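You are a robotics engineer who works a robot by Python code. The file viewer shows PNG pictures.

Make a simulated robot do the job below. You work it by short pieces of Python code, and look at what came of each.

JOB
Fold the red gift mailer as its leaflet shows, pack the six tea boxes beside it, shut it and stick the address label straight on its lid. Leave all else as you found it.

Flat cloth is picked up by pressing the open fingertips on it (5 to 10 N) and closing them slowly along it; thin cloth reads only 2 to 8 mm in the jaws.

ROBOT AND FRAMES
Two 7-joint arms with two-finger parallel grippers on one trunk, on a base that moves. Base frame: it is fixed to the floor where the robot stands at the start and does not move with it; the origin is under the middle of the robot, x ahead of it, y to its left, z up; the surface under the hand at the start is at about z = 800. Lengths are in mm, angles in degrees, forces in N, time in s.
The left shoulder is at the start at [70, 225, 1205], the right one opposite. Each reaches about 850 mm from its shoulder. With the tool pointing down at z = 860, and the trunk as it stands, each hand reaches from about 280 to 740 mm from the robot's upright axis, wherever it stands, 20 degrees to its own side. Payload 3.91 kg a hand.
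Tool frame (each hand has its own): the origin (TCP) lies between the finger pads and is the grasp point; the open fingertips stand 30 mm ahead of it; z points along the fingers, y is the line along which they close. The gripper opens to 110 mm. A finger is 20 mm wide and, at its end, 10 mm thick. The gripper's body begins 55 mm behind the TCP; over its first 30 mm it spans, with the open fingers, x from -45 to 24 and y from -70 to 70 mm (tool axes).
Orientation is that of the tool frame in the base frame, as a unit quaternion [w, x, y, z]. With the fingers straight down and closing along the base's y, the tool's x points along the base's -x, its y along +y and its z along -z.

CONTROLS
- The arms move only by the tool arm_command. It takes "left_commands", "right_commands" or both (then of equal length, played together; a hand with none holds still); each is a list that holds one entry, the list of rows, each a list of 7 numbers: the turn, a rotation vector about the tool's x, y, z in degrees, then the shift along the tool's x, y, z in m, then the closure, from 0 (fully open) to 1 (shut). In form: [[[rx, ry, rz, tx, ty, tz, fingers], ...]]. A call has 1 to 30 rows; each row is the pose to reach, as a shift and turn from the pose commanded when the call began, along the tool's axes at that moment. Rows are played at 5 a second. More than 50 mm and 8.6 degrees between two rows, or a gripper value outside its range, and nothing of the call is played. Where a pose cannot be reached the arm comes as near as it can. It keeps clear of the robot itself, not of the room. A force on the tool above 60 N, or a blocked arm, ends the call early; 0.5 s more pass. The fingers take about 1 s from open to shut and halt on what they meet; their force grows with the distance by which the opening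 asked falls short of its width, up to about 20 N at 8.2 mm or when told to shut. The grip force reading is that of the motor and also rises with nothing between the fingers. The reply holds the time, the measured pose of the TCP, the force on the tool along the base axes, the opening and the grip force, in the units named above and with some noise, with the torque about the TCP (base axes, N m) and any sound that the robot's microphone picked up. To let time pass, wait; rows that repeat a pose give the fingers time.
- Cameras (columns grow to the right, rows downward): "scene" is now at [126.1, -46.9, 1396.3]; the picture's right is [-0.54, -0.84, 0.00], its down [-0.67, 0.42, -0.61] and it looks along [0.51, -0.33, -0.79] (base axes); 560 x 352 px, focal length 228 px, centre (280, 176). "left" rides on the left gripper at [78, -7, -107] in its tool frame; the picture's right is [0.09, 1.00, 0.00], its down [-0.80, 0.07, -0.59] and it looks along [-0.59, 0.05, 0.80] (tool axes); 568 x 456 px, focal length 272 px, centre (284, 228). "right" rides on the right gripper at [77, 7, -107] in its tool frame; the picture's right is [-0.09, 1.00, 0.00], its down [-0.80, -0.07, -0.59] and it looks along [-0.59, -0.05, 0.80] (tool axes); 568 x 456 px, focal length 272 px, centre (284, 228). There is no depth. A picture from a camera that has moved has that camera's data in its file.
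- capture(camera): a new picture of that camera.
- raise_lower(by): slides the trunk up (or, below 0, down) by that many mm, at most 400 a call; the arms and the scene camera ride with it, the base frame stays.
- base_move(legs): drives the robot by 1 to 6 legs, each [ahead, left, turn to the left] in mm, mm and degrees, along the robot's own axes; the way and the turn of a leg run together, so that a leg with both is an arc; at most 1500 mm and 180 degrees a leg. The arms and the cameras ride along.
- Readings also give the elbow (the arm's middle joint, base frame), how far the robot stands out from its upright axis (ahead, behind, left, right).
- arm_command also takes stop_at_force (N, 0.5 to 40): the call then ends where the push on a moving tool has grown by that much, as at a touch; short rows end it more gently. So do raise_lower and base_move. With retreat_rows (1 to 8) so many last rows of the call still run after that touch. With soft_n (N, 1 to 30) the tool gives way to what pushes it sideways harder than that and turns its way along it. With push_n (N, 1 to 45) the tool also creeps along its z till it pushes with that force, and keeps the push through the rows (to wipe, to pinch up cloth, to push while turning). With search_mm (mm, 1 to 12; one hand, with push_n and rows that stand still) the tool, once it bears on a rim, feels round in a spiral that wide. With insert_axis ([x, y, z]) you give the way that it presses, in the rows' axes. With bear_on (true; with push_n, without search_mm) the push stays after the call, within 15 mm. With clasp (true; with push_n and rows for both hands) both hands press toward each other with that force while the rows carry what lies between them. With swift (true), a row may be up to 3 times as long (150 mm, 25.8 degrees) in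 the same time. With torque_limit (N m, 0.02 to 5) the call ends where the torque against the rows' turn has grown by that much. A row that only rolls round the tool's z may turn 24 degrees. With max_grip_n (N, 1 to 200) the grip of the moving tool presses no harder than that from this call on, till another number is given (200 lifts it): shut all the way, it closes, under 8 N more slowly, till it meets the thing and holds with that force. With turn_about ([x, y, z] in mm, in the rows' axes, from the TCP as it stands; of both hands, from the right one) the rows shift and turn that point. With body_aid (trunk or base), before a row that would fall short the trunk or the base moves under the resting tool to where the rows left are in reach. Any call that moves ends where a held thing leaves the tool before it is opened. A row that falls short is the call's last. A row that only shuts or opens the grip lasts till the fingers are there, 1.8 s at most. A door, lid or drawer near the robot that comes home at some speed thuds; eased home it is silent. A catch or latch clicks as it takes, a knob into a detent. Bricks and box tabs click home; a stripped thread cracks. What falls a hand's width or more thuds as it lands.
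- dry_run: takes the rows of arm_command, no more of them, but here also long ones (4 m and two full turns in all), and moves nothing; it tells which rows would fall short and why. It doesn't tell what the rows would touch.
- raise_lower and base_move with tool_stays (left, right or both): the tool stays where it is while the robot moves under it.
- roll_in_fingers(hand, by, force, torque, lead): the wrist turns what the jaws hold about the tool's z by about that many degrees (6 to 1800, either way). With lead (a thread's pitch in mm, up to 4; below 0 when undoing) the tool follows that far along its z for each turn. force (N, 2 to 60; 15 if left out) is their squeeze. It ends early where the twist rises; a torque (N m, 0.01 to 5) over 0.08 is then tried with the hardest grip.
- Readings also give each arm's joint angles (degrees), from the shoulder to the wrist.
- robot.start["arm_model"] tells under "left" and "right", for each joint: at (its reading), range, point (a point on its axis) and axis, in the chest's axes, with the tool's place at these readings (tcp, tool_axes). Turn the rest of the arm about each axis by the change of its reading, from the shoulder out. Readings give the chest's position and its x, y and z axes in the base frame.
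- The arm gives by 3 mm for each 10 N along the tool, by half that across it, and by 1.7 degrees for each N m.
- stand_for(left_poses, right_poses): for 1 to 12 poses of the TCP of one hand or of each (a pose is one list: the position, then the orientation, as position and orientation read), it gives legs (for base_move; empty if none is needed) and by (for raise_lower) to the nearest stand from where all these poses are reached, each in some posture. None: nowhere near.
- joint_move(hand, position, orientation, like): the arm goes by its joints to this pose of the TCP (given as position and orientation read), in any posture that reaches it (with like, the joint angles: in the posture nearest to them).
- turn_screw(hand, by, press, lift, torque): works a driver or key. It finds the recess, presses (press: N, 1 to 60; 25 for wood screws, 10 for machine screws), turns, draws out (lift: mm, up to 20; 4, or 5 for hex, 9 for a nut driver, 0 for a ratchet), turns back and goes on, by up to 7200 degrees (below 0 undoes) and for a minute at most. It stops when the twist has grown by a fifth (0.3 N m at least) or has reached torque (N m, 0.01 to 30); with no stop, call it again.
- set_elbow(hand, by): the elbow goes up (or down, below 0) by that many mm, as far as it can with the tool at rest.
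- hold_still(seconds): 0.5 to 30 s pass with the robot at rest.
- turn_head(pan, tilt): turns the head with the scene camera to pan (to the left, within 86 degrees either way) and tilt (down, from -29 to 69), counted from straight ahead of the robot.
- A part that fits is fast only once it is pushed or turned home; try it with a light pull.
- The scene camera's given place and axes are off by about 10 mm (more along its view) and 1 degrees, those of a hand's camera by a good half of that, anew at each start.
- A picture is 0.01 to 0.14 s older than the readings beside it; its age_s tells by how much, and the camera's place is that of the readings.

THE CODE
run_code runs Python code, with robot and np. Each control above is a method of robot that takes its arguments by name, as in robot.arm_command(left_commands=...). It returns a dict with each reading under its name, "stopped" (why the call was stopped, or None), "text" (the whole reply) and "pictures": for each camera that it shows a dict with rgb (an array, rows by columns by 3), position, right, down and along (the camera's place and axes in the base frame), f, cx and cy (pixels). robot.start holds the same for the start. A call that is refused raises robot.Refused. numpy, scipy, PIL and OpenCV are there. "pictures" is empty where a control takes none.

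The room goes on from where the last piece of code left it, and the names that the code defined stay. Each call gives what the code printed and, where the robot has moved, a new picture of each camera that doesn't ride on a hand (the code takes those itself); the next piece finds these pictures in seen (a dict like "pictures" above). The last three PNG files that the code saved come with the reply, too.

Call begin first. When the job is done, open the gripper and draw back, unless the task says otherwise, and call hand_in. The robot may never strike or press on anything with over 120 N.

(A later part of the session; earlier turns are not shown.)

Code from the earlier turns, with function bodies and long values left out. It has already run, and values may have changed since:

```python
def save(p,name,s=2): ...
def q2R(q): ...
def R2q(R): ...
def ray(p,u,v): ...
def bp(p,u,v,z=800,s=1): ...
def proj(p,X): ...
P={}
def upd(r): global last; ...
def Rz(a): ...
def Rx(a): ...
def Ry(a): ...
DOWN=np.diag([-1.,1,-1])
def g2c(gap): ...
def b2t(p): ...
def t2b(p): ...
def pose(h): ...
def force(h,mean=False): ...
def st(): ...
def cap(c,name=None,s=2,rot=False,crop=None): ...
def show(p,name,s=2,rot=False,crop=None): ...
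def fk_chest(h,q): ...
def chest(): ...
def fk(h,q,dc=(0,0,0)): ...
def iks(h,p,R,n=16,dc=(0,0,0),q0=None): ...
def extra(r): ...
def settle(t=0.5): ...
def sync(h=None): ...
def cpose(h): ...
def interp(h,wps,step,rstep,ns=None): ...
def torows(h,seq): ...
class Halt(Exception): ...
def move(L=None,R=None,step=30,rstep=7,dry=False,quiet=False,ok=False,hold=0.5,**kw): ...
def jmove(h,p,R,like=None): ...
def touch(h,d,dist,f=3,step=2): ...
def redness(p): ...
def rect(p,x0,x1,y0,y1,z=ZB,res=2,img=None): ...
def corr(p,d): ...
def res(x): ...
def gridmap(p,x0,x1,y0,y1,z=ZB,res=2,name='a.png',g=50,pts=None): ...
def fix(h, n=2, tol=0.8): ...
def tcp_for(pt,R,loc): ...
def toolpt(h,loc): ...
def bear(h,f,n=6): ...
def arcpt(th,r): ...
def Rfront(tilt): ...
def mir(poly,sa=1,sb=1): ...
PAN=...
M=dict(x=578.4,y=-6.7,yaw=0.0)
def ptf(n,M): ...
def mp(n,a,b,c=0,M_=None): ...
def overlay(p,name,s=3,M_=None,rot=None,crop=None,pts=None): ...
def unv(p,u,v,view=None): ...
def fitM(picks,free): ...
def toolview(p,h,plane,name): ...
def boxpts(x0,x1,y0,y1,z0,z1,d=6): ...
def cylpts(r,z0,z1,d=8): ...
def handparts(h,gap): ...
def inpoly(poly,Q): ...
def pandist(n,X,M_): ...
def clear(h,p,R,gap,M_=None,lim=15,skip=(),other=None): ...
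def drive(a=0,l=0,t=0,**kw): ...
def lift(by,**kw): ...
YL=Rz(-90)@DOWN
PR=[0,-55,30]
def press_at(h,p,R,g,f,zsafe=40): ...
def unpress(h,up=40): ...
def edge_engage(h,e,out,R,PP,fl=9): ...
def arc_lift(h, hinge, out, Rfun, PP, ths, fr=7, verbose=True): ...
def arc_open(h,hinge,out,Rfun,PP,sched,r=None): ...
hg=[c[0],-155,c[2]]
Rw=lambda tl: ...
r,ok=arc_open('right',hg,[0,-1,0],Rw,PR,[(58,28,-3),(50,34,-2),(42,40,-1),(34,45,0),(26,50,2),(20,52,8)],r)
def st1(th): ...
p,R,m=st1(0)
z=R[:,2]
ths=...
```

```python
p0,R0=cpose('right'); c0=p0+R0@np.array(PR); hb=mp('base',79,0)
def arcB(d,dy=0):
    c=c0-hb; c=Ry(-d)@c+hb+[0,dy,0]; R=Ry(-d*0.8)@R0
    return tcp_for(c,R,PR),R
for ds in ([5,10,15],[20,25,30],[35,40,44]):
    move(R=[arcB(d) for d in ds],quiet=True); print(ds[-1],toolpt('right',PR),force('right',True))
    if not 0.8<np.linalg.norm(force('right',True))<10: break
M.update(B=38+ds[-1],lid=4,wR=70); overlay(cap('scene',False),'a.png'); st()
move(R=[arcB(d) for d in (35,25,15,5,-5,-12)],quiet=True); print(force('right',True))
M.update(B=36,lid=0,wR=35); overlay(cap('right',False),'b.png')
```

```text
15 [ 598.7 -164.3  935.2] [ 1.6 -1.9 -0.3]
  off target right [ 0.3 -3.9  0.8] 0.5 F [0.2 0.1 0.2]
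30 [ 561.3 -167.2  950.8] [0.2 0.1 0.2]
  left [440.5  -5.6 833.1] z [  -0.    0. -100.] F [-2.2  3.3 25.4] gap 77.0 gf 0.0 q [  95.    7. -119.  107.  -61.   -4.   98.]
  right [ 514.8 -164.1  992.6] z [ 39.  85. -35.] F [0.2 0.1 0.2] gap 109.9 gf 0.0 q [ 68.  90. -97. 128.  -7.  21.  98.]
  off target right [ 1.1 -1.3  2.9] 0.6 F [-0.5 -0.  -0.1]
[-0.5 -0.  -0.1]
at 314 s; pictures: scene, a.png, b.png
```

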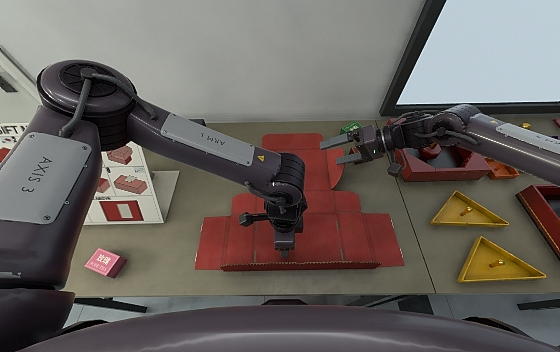

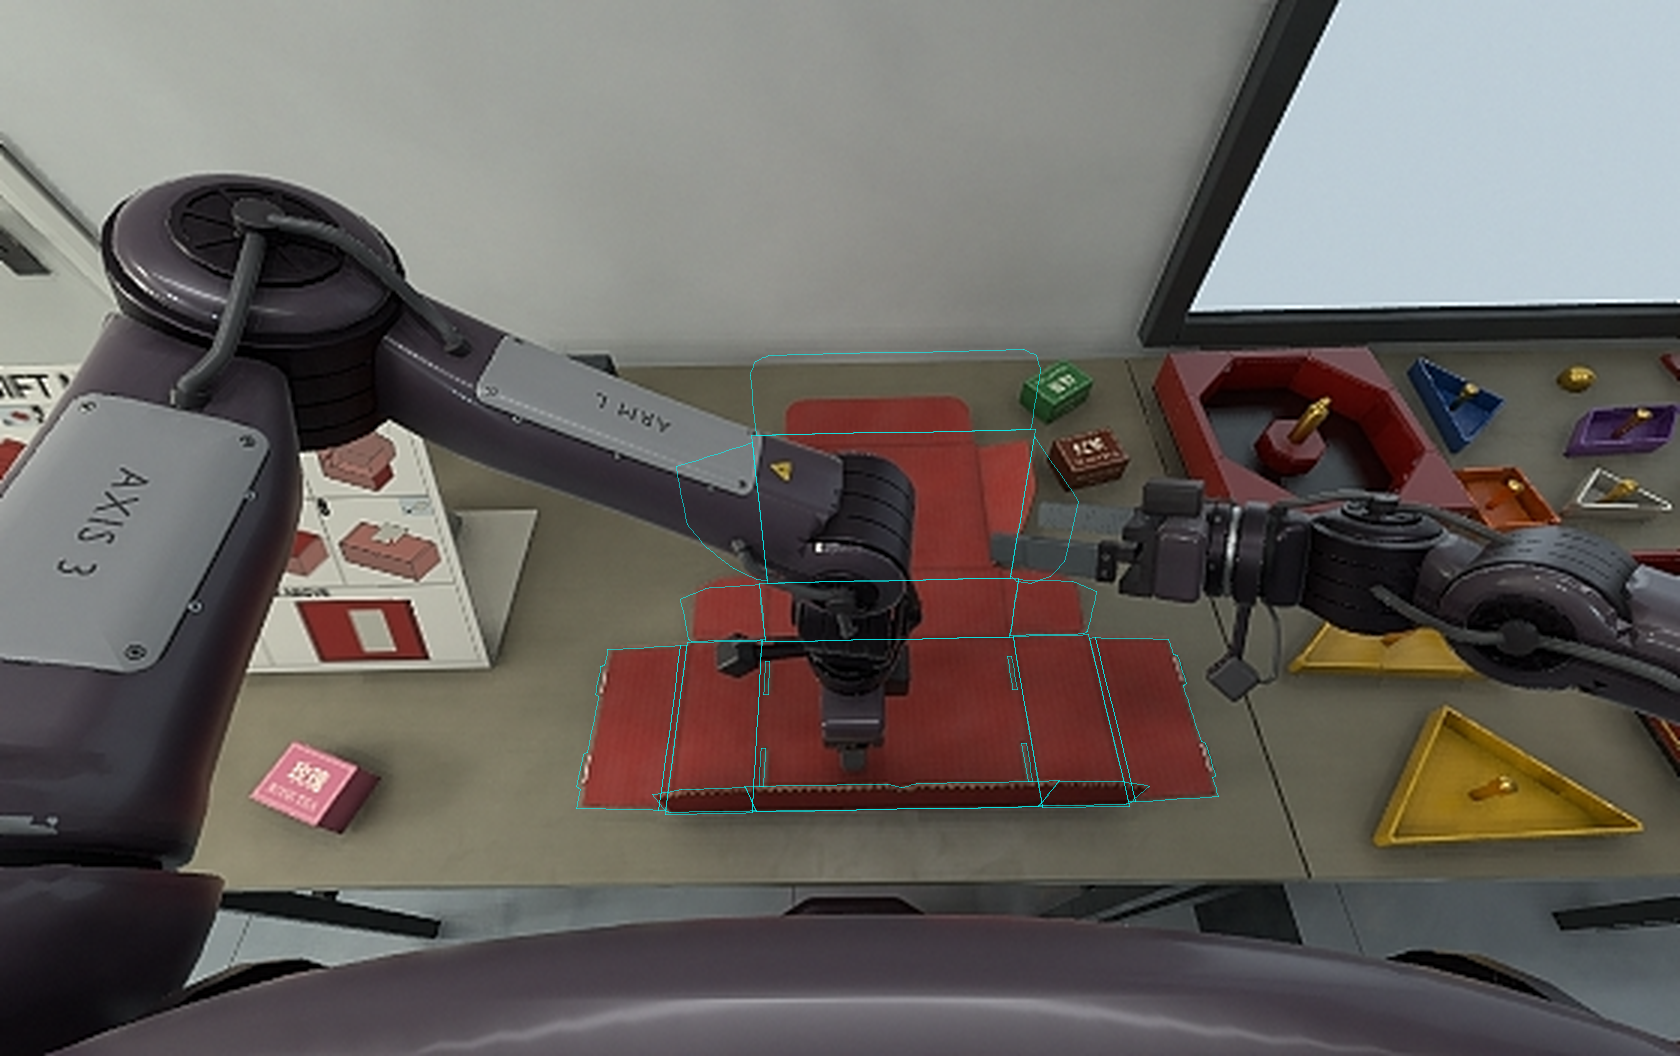

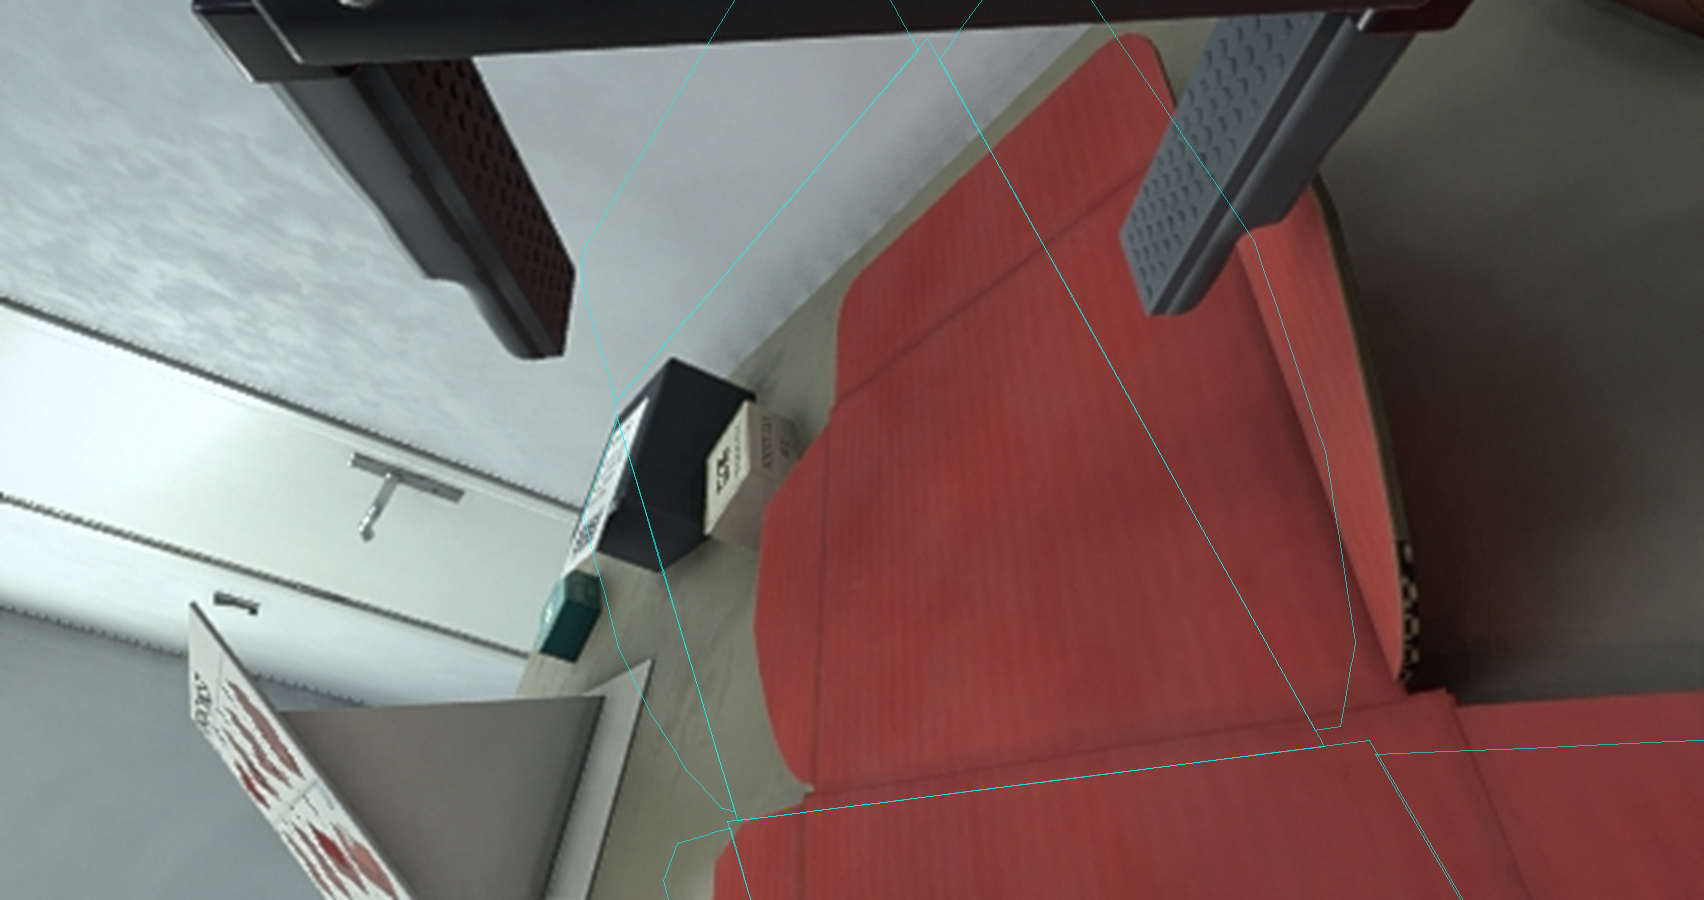

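```python
p=P['right']
fitM([(p,'lid',306.5,112,830,410),(p,'B',151.5,120,803,800),(p,'B',151.5,-120,1448,689),(p,'tuck',368,103,850,292),(p,'tuck',368,-103,1145,37)],['B','lid','tuck'])
M['wR']=45
overlay(p,'b.png')
print(mp('lid',250,-112),mp('lid',300,-112),mp('tuck',340,-108))
```

```text
{'B': 11.6, 'lid': -4.7, 'tuck': -3.5} res [-0.2  0.4  0.6  0.9 -0.2 -3.7 -0.1 -2.3  0.1  1.1]
[ 690.2 -152.6  829. ] [ 739.8 -152.5  835. ] [ 779.7 -148.3  837.8]
at 314 s; pictures: b.png
```

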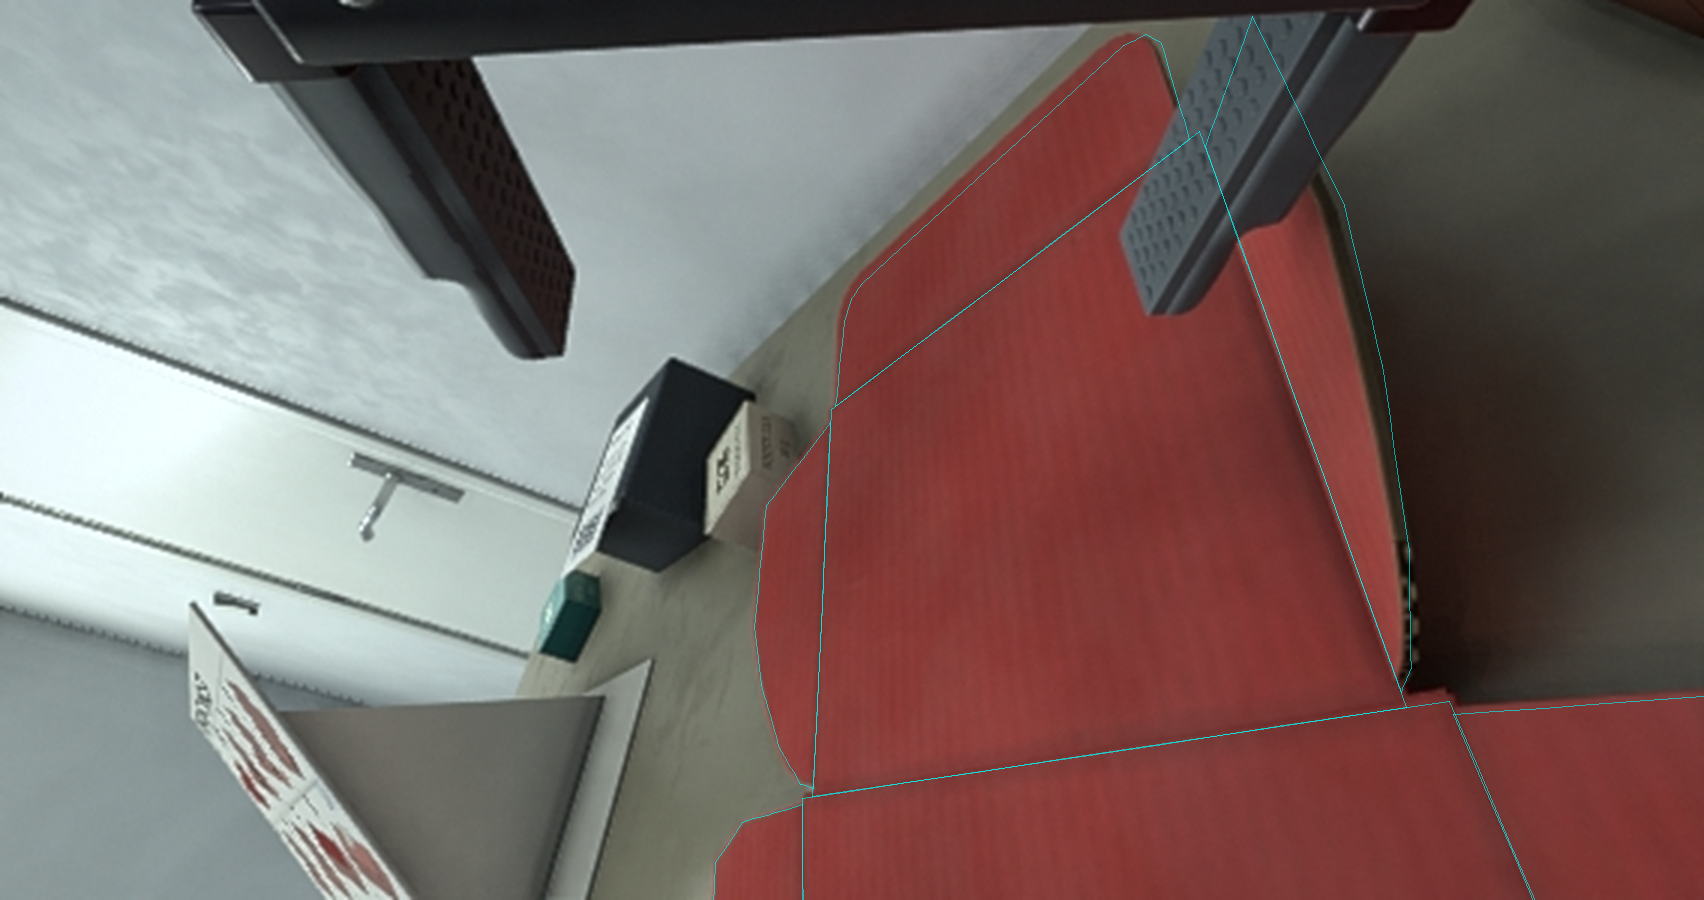

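```python
M['wR']=49
def st1(th):
    m=dict(M,B=th,lid=np.interp(th,[11.6,25],[-4.7,4]))
    pt=mp('lid',236,-94,-13,m); R=Ry(-np.interp(th,[11.6,85],[7,58]))@Rx(61)@DOWN
    return tcp_for(pt,R,PR),R,m
for th in [11.6,20,40,60,82]:
    p,R,m=st1(th); print(th,p,p+R@PR,clear('right',p,R,110,m,other=('left',*pose('left'),77)))
p,R,m=st1(11.6); p=p+[0,0,-2]
pc,Rc=cpose('right')
path=[(pc+[0,-75,5],Rc),(p+[0,-85,35],R),(p+[0,-45,8],R),(p+[0,-20,2],R),(p,R)]
for a,b in path: print(clear('right',a,b,110,lim=10))
```

```text
11.6 [ 670.2 -134.3  876.5] [ 677.8 -134.7  814.3] {'f-:lid': 0.6, 'f-:wR': 0.2, 'f-:table': 4.4, 'body:wR': 1.9}
20 [ 659.2 -134.3  906.2] [ 673.1 -134.7  845.1] {'f-:lid': 0.0, 'f-:wR': 0.0, 'body:wR': 1.1}
40 [ 618.5 -134.4  954.4] [ 646.7 -134.8  898.4] {'f-:lid': 0.0, 'f-:wR': 0.0, 'body:wR': 0.0}
60 [ 565.5 -134.5  983.1] [ 606.3 -134.9  935.5] {'f-:lid': 0.0, 'f-:wR': 0.0, 'body:wR': 0.0}
82 [ 498.4 -134.7  992.8] [ 550.3 -135.1  957.7] {'f+:other': 25.3, 'f-:lid': 0.0, 'f-:wR': 0.0, 'body:wR': 0.0}
{}
{}
{}
{'f-:wR': 9.9, 'f-:table': 4.4}
{'f-:lid': 2.5, 'f-:wR': 2.1, 'f-:table': 2.4, 'body:wR': 1.5}
at 314 s; pictures: none, as the robot has not moved
```

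```python
def st1(th):
    m=dict(M,B=th,lid=np.interp(th,[11.6,25],[-4.7,4])); tl=np.interp(th,[11.6,30],[61,70])
    pt=mp('lid',236,-98,np.interp(th,[11.6,30],[-12,-9]),m); R=Ry(-np.interp(th,[11.6,85],[7,58]))@Rx(tl)@DOWN
    return tcp_for(pt,R,PR),R,m
p,R,m=st1(11.6); p=p+[0,0,-1]
move(R=[(pc+[0,-75,5],Rc),(p+[0,-85,35],R),(p+[0,-45,8],R)]); fix('right',1,1.5)
move(R=[(p+[0,-20,1],R),(p,R)],step=8); print(toolpt('right',PR),force('right',True))
for ths in ([14,17,20,25,30],[35,40,45,50],[55,60,65,70],[75,79,83]):
    move(R=[st1(t)[:2] for t in ths],quiet=True); print(ths[-1],toolpt('right',PR),force('right',True))
    if not 0.7<np.linalg.norm(force('right',True))<10: break
M.update(B=ths[-1],lid=4); overlay(cap('right',False),'a.png'); overlay(cap('scene',False),'b.png'); st()
```

```text
off target right [ 0.8 -2.1  2.2] 0.5 F [-0.   0.1  0.1]
  off target right [ 1.5  1.5 -3.6] 0.6 F [-0.4  0.1 -0.2]
[ 679.2 -136.6  810.7] [-0.4  0.1 -0.2]
  off target right [ 0.8  0.8 -3.2] 0.2 F [ 0.9 -0.8 -0.3]
30 [ 660.2 -138.   875.4] [ 0.9 -0.8 -0.3]
  off target right [ 1.6  2.5 -2.7] 0.4 F [ 2.7 -0.3 -0.3]
50 [ 626.8 -136.5  918.6] [ 2.7 -0.3 -0.3]
70 [ 579.8 -138.   949.2] [ 1.6 -1.8  0.5]
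  off target right [ 1.5  1.8 -1.1] 0.5 F [ 1.6 -1.1  0.6]
83 [ 545.4 -137.8  957.6] [ 1.6 -1.1  0.6]
  left [440.6  -5.6 833.1] z [  -0.    0. -100.] F [-2.3  3.1 25.4] gap 77.0 gf 0.1 q [  94.    7. -120.  107.  -61.   -4.   97.]
  right [ 493.4 -146.8  991.4] z [ 29.  94. -19.] F [ 1.6 -1.1  0.6] gap 109.9 gf 0.0 q [ 53.  87. -90. 125.   2.  32.  87.]
at 326 s; pictures: scene, a.png, b.png
```

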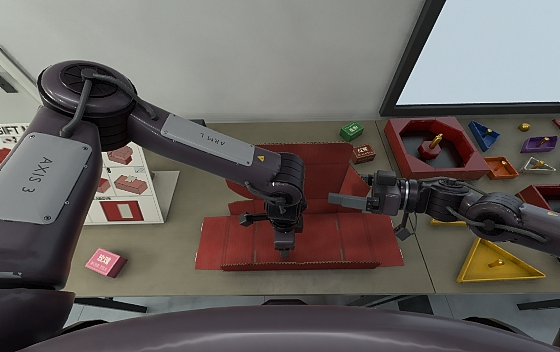

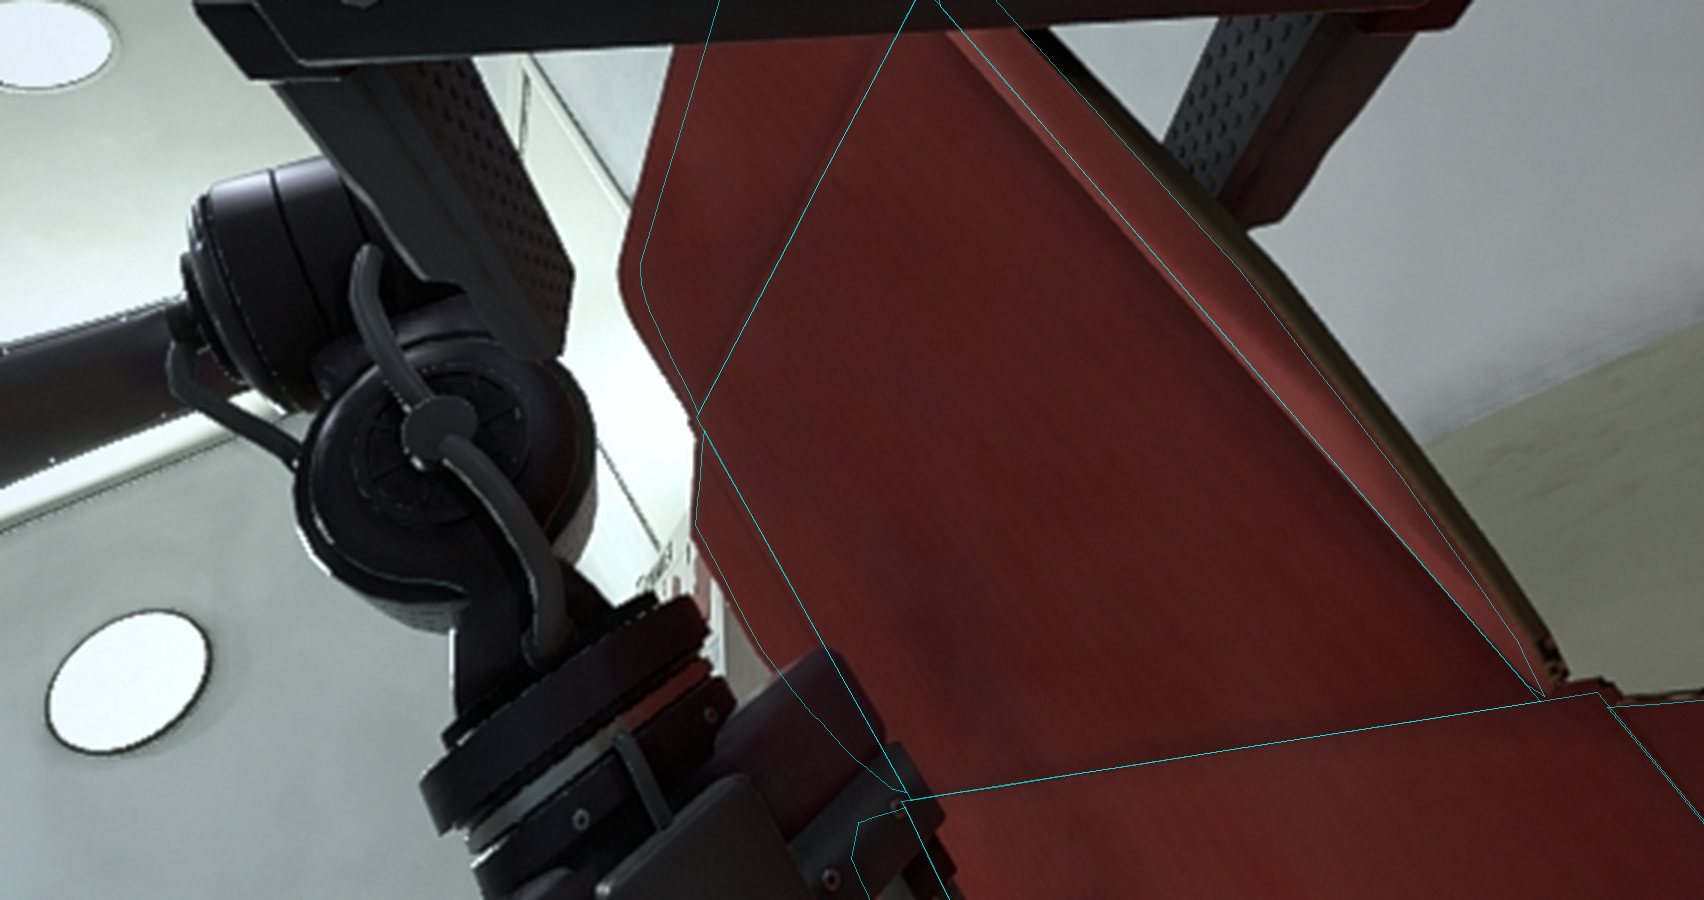

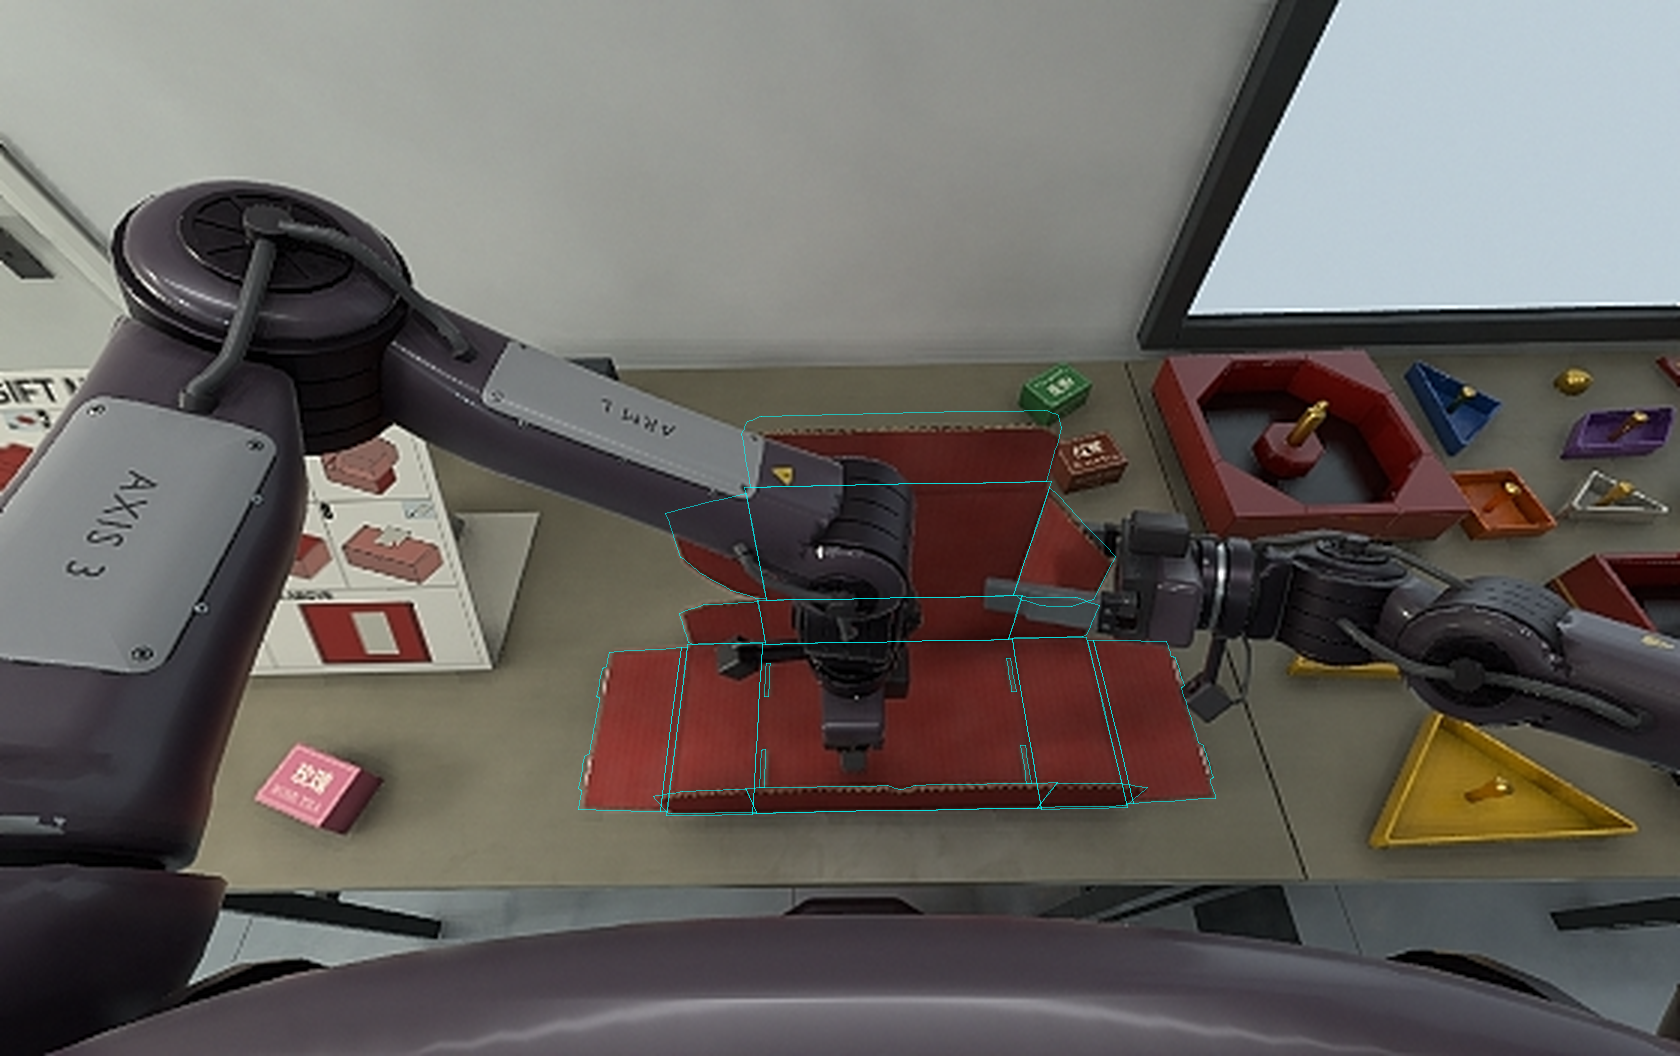

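```python
move(R=[st1(t)[:2] for t in (76,68,60,52,46,42)],quiet=True); print(force('right',True))
M.update(B=40,lid=-2); overlay(cap('right',False),'a.png')
def contact(h,n,a,b,R,gap,m,PP,parts=('f+','f-'),side=-1):
    # pose whose fingers just touch panel n's outer (side=-1) or inner (+1) face, pad point PP over (a,b)
    Rn,t=ptf(n,m); H=handparts(h,gap); X=np.vstack([H[k] for k in parts])
    p=tcp_for(mp(n,a,b,0,m),R,PP); L=((p+X@R.T)-t)@Rn; ins=inpoly(np.array(PAN[n][3],float),L[:,:2])
    c=(-2.6-L[ins,2].max()) if side<0 else (-L[ins,2].min())
    return p+Rn[:,2]*c
TIP=[0,0,30]
RH=Rx(-25)@YL
ph=contact('left','oL',-12,187,RH,66,M,TIP,side=1); print(ph)
def st2(th):
    m=dict(M,B=th,lid=np.interp(th,[40,60],[-2,7])); R=Ry(-np.interp(th,[40,130],[10,25]))@Rx(np.interp(th,[40,130],[72,62]))@DOWN
    return contact('right','lid',250,-90,R,0,m,TIP),R,m
for th in [40,60,80,100,115,130,135]:
    p,R,m=st2(th); print(th,p,clear('right',p,R,0,m,skip=('lid',),other=('left',ph,RH,66)),clear('left',ph,RH,66,m,skip=('oL','sL','iL'),lim=14))
```

```text
[ 0.4 -0.2 -0.5]
[429.3 158.1 833.9]
40 [ 668.5 -159.2  898.9] {'f+:wR': 0.2, 'f-:wR': 11.6, 'body:wR': 0.0} {'f+:table': 2.5, 'f-:table': 2.5}
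60 [ 615.1 -159.   957. ] {'f+:wR': 0.3, 'f-:wR': 8.1, 'body:wR': 10.1} {'f+:table': 2.5, 'f-:table': 2.5}
80 [ 555.2 -158.8  982.2] {'f+:wR': 1.2, 'f-:wR': 4.9} {'f+:table': 2.5, 'f-:table': 2.5}
100 [ 489.  -158.6  983.9] {'f+:wR': 1.3, 'f-:wR': 1.6} {'f+:table': 2.5, 'f-:table': 2.5}
115 [ 445.2 -158.4  971.4] {'f+:wR': 4.3, 'f-:wR': 2.7} {'f+:table': 2.5, 'f-:table': 2.5}
130 [ 407.1 -158.1  949.1] {'f+:wR': 8.8, 'f-:wR': 4.6} {'f+:eBL': 8.8, 'f+:table': 2.5, 'f-:table': 2.5, 'body:wL': 6.7}
135 [ 396.  -158.1  939.4] {'f+:wR': 10.4, 'f-:wR': 5.4} {'f+:eBL': 4.9, 'f+:table': 2.5, 'f-:table': 2.5, 'body:wL': 6.3}
at 329 s; pictures: scene, a.png
```

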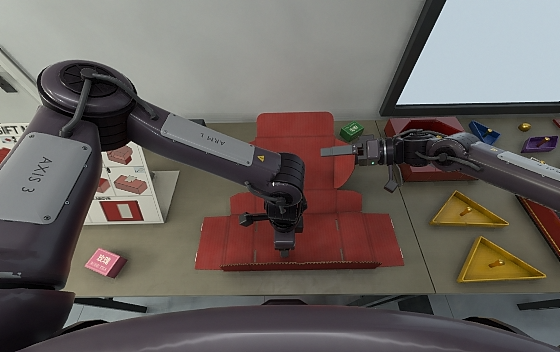

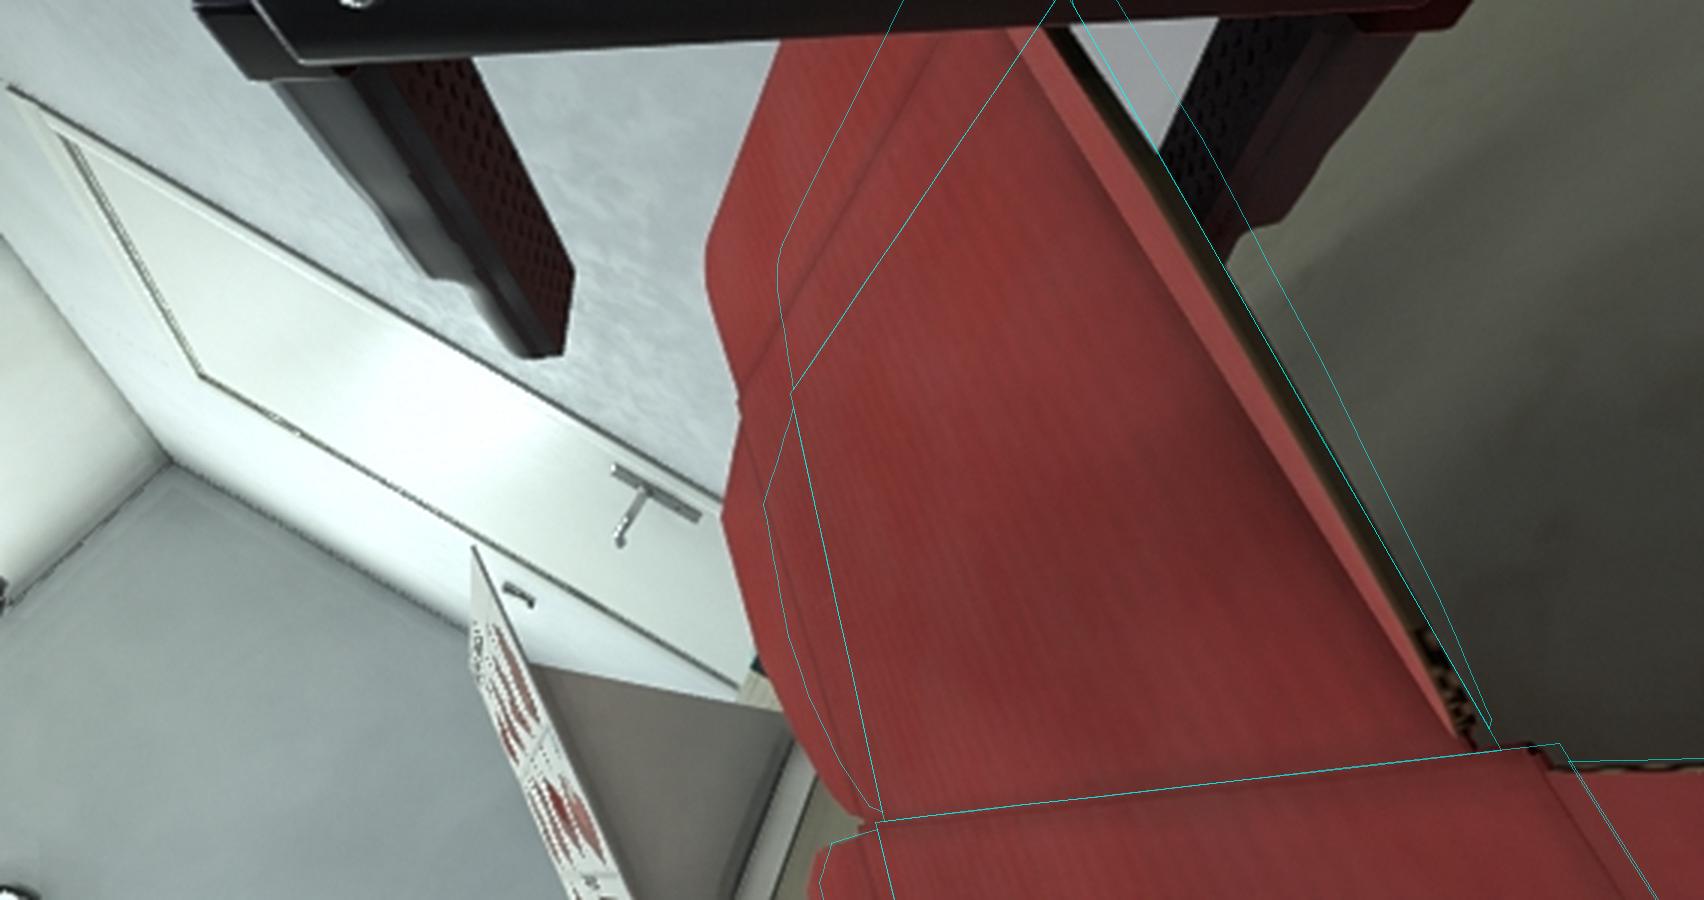

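```python
move(R=[st1(t)[:2] for t in (38,34,30,27)],quiet=True); print(force('right',True))
p,R=cpose('right'); move(R=[(p+[0,-75,12],R)])
M.update(B=36,lid=-2); overlay(cap('right',False),'a.png'); overlay(cap('scene',False),'b.png')
def st2(th):
    m=dict(M,B=th,lid=np.interp(th,[36,60],[-2,7])); R=Ry(-np.interp(th,[36,130],[10,25]))@Rx(np.interp(th,[36,80,130],[80,70,62]))@DOWN
    return contact('right','lid',250,np.interp(th,[36,80],[-94,-88]),R,0,m,TIP),R,m
ph=contact('left','iL',-14,201,RH,66,M,TIP,side=1); print(ph)
for th in [30,36,60,80,100,130,135]:
    p,R,m=st2(th); print(th,p,clear('right',p,R,0,m,skip=('lid',),other=('left',ph,RH,66)),clear('left',ph,RH,66,m,skip=('oL','sL','iL'),lim=14))
```

```text
[ 0.4 -0.3  0.2]
[427.3 172.1 833.9]
30 [ 678.6 -164.2  874.3] {'f+:wR': 0.3, 'f-:wR': 9.7, 'body:wR': 12.0, 'body:brown': 0.0, 'wrist:tray': 0.0} {'f+:table': 2.5, 'f-:table': 2.5}
36 [ 671.  -164.2  890. ] {'f+:wR': 0.4, 'f-:wR': 9.4, 'body:wR': 12.0, 'body:brown': 11.2, 'wrist:tray': 8.1} {'f+:table': 2.5, 'f-:table': 2.5}
60 [ 612.7 -160.5  955.9] {'f+:wR': 0.1, 'f-:wR': 6.4, 'body:wR': 11.6} {'f+:table': 2.5, 'f-:table': 2.5}
80 [ 555.8 -157.3  981. ] {'f+:wR': 1.3, 'f-:wR': 5.5} {'f+:table': 2.5, 'f-:table': 2.5}
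100 [ 489.2 -156.9  983.3] {'f+:wR': 0.8, 'f-:wR': 1.9} {'f+:table': 2.5, 'f-:table': 2.5}
130 [ 407.1 -156.1  949.1] {'f+:wR': 9.3, 'f-:wR': 5.0} {'f+:table': 2.5, 'f-:table': 2.5}
135 [ 396.  -156.1  939.4] {'f+:wR': 10.8, 'f-:wR': 5.8} {'f+:eBL': 12.9, 'f+:table': 2.5, 'f-:table': 2.5}
at 332 s; pictures: scene, a.png, b.png
```

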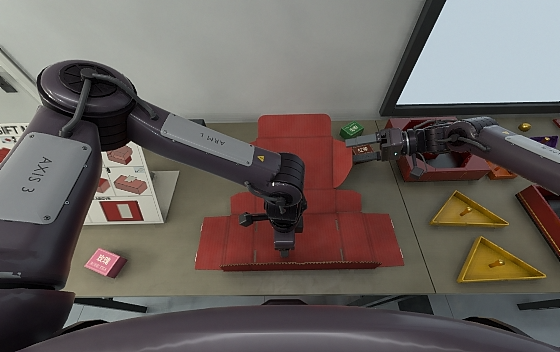

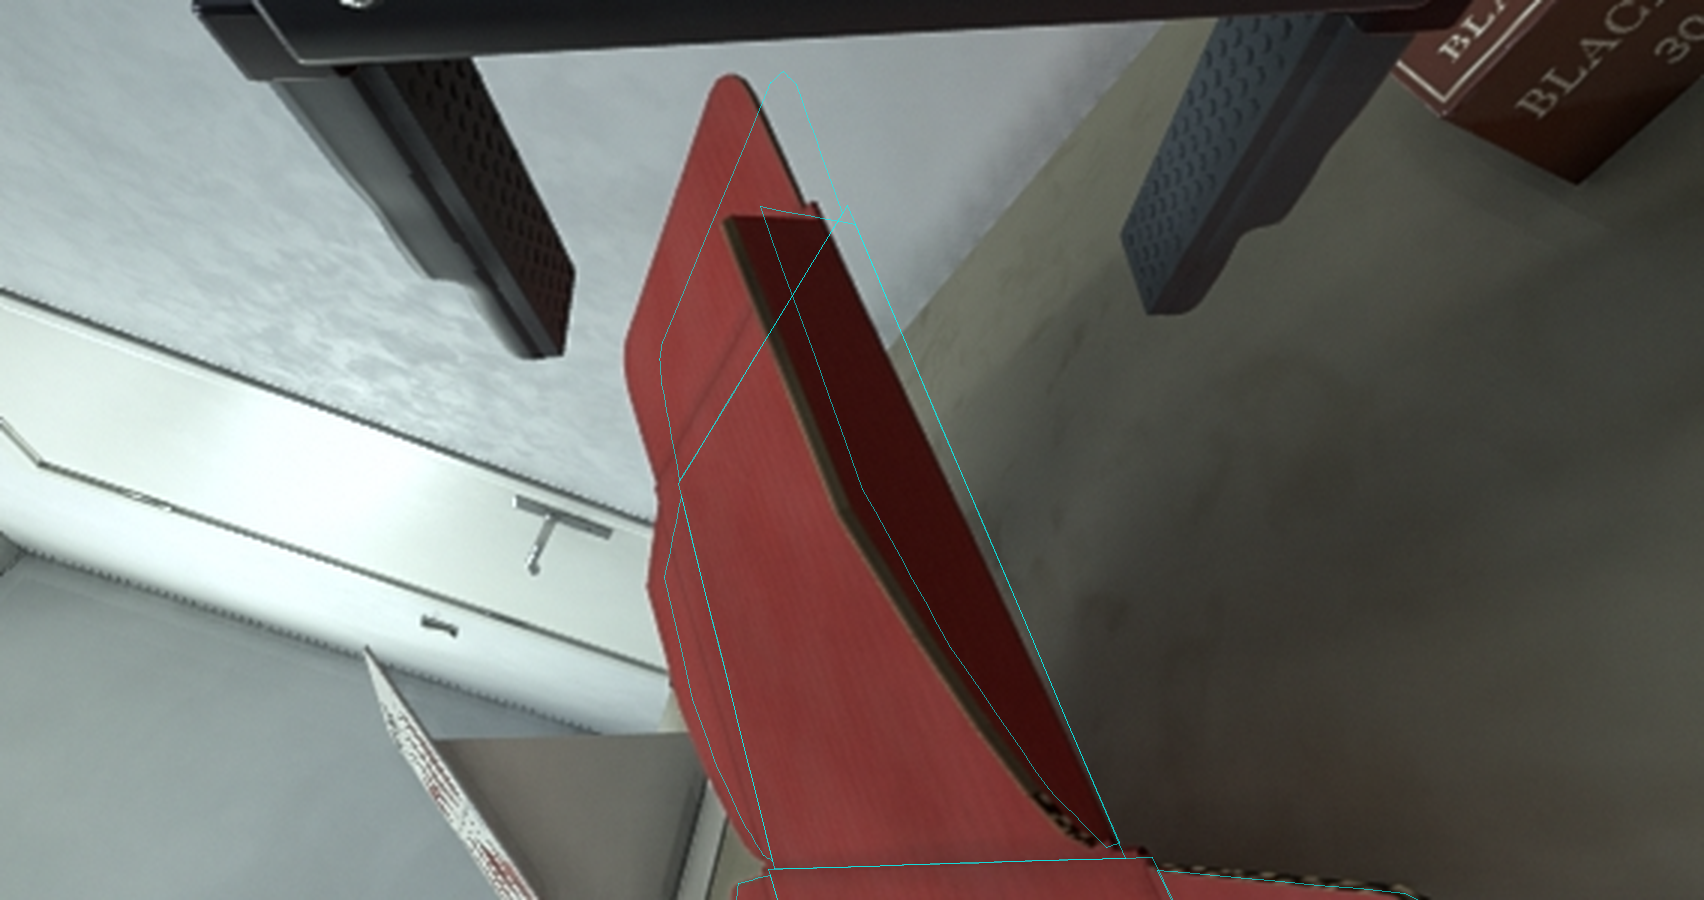

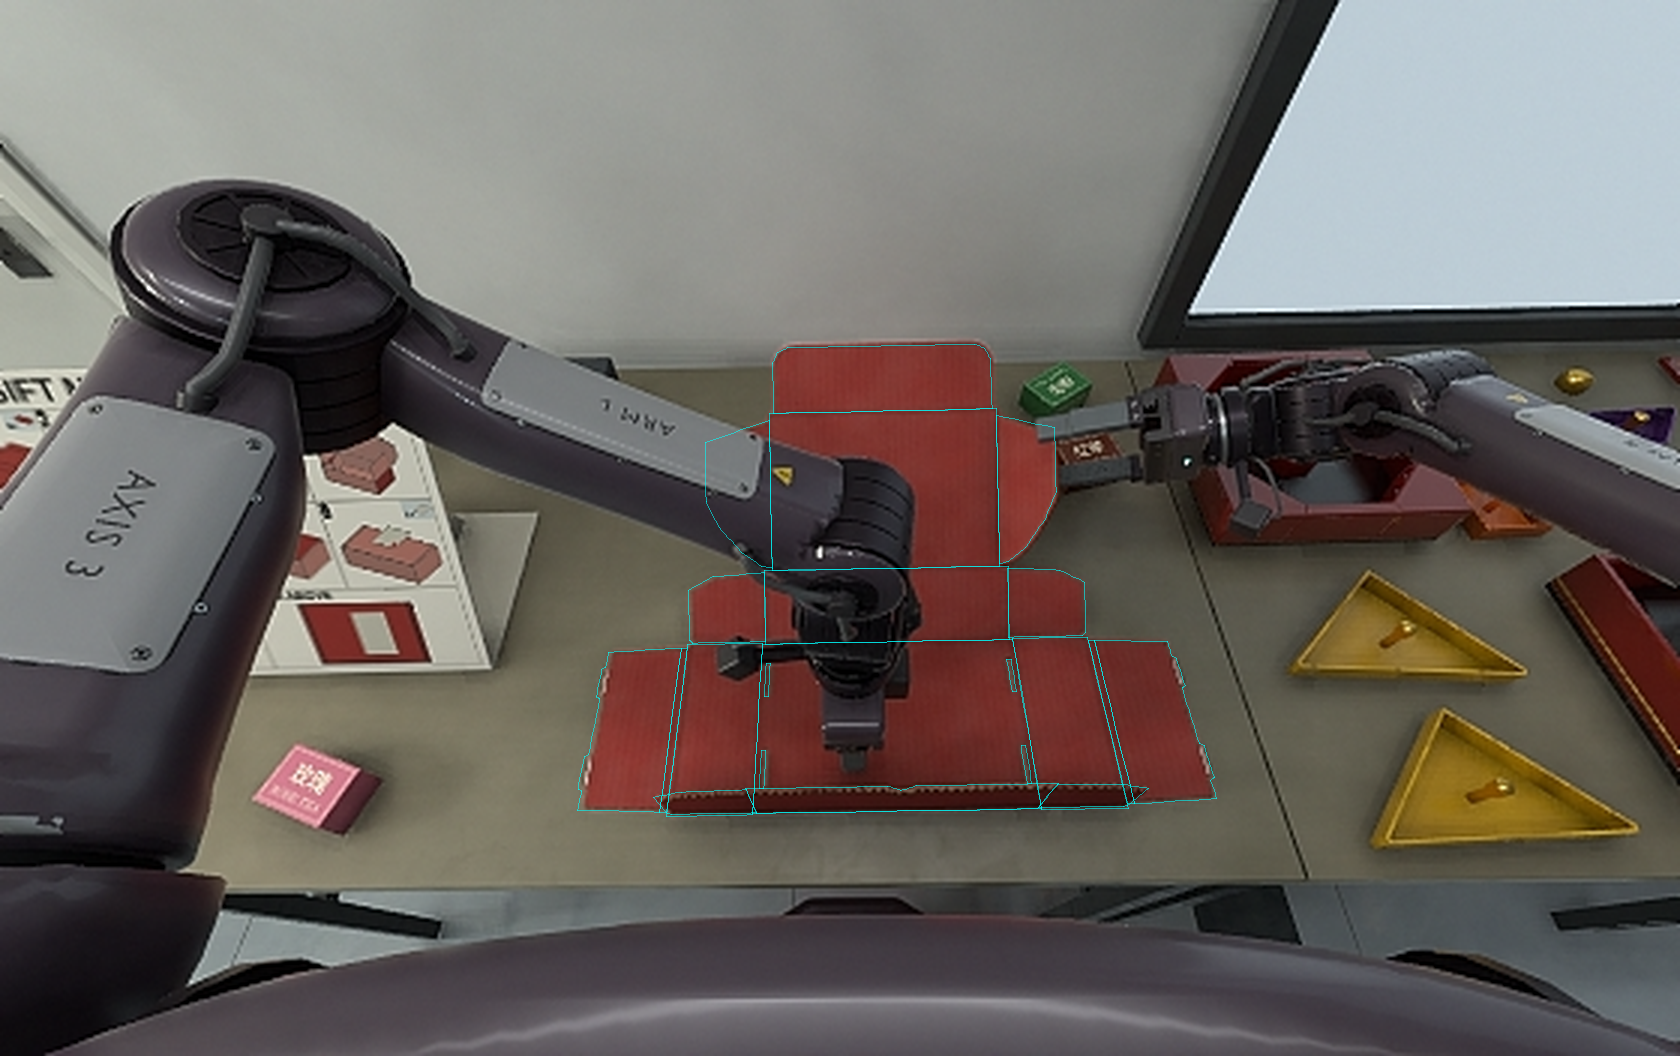

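```python
M.update(B=39,lid=-2,wR=50)
def st2(th):
    m=dict(M,B=th,lid=np.interp(th,[39,60],[-2,7])); R=Ry(-np.interp(th,[36,130],[12,25]))@Rx(np.interp(th,[36,80,130],[72,70,62]))@DOWN
    return contact('right','lid',250,np.interp(th,[36,80],[-98,-88]),R,0,m,TIP),R,m
p,R,m=st2(37.5); print(clear('right',p,R,0,M,lim=25))
path=[(p+[0,-85,40],R,0.5),(p+[0,-70,25],R,1.0),(p+[0,-30,3],R,1.0),(p,R,1.0)]
for a,b,g in path: print(clear('right',a,b,110*(1-g),lim=20))
move(R=path[:2],step=15); move(R=[(None,None,1.0)]); fix('right',1,1.5); move(R=path[2:],step=10); print(force('right',True))
move(R=[st2(40)[:2]]); print(force('right',True))
unpress('left',95)
move(L=[(ph+[0,0,80],RH,g2c(66))])
move(L=[(ph+[0,0,8],RH)]); fix('left',1,1.5); touch('left',[0,0,-1],14); bear('left',25,8)
overlay(cap('scene',False),'b.png'); overlay(cap('left',False),'a.png'); st()
```

```text
{'f+:lid': 4.0, 'f+:wR': 3.5, 'f-:lid': 13.1, 'f-:wR': 13.4, 'body:wR': 6.2}
{'f+:wR': 16.2}
{}
{'f+:lid': 14.3, 'f+:wR': 13.1}
{'f+:lid': 4.0, 'f+:wR': 3.5, 'f-:lid': 13.1, 'f-:wR': 13.4, 'body:wR': 6.2}
  off target right [-1.1  1.7 -0.8] 0.4 F [ 0.4  0.3 -0.1]
  off target right [-1.1  1.7 -0.7] 0.4 F [0.4 0.5 0.1]
[ 0.   0.3 -0.1]
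  off target right [ 1.5 -1.1 -1.5] 0.3 F [ 0.4 -0.3 -0.2]
[ 0.4 -0.3 -0.2]
unpress [442.2  -4.2 847.9] [-0.  -0.1  0.1]
  off target left [-2.4 -4.4 -3.5] 0.2 F [0.2 0.2 0.1]
  off target left [ 0.3 -0.4 -2.3] 0.3 F [-0.4 -0.2 -0.1]
  off target left [-1.1 -0.1 -1.7] 0.3 F [ 0.2 -0.1 -0.1]
  STOP: stopped in row 6 (left hand): the force on the tool changed by as much as was asked; the commanded pose now lies on the row's line, as far along as the tool got
touch [429.4 171.2 834.1] [-0.2  0.2  0.7]
[-2.3  9.5 22.8] [429.3 170.8 833.6]
  left [429.3 170.8 833.6] z [ -0. -42. -91.] F [-2.3  9.5 22.8] gap 65.8 gf 0.1 q [  92.   68. -125.  126.  -42.   -3.   49.]
  right [ 665.8 -164.3  902.5] z [  7.  95. -30.] F [-0.  -0.3  0. ] gap 0.1 gf 14.9 q [ 66.  50. -90.  70. -26.  57. 118.]
at 354 s; pictures: scene, b.png, a.png
```

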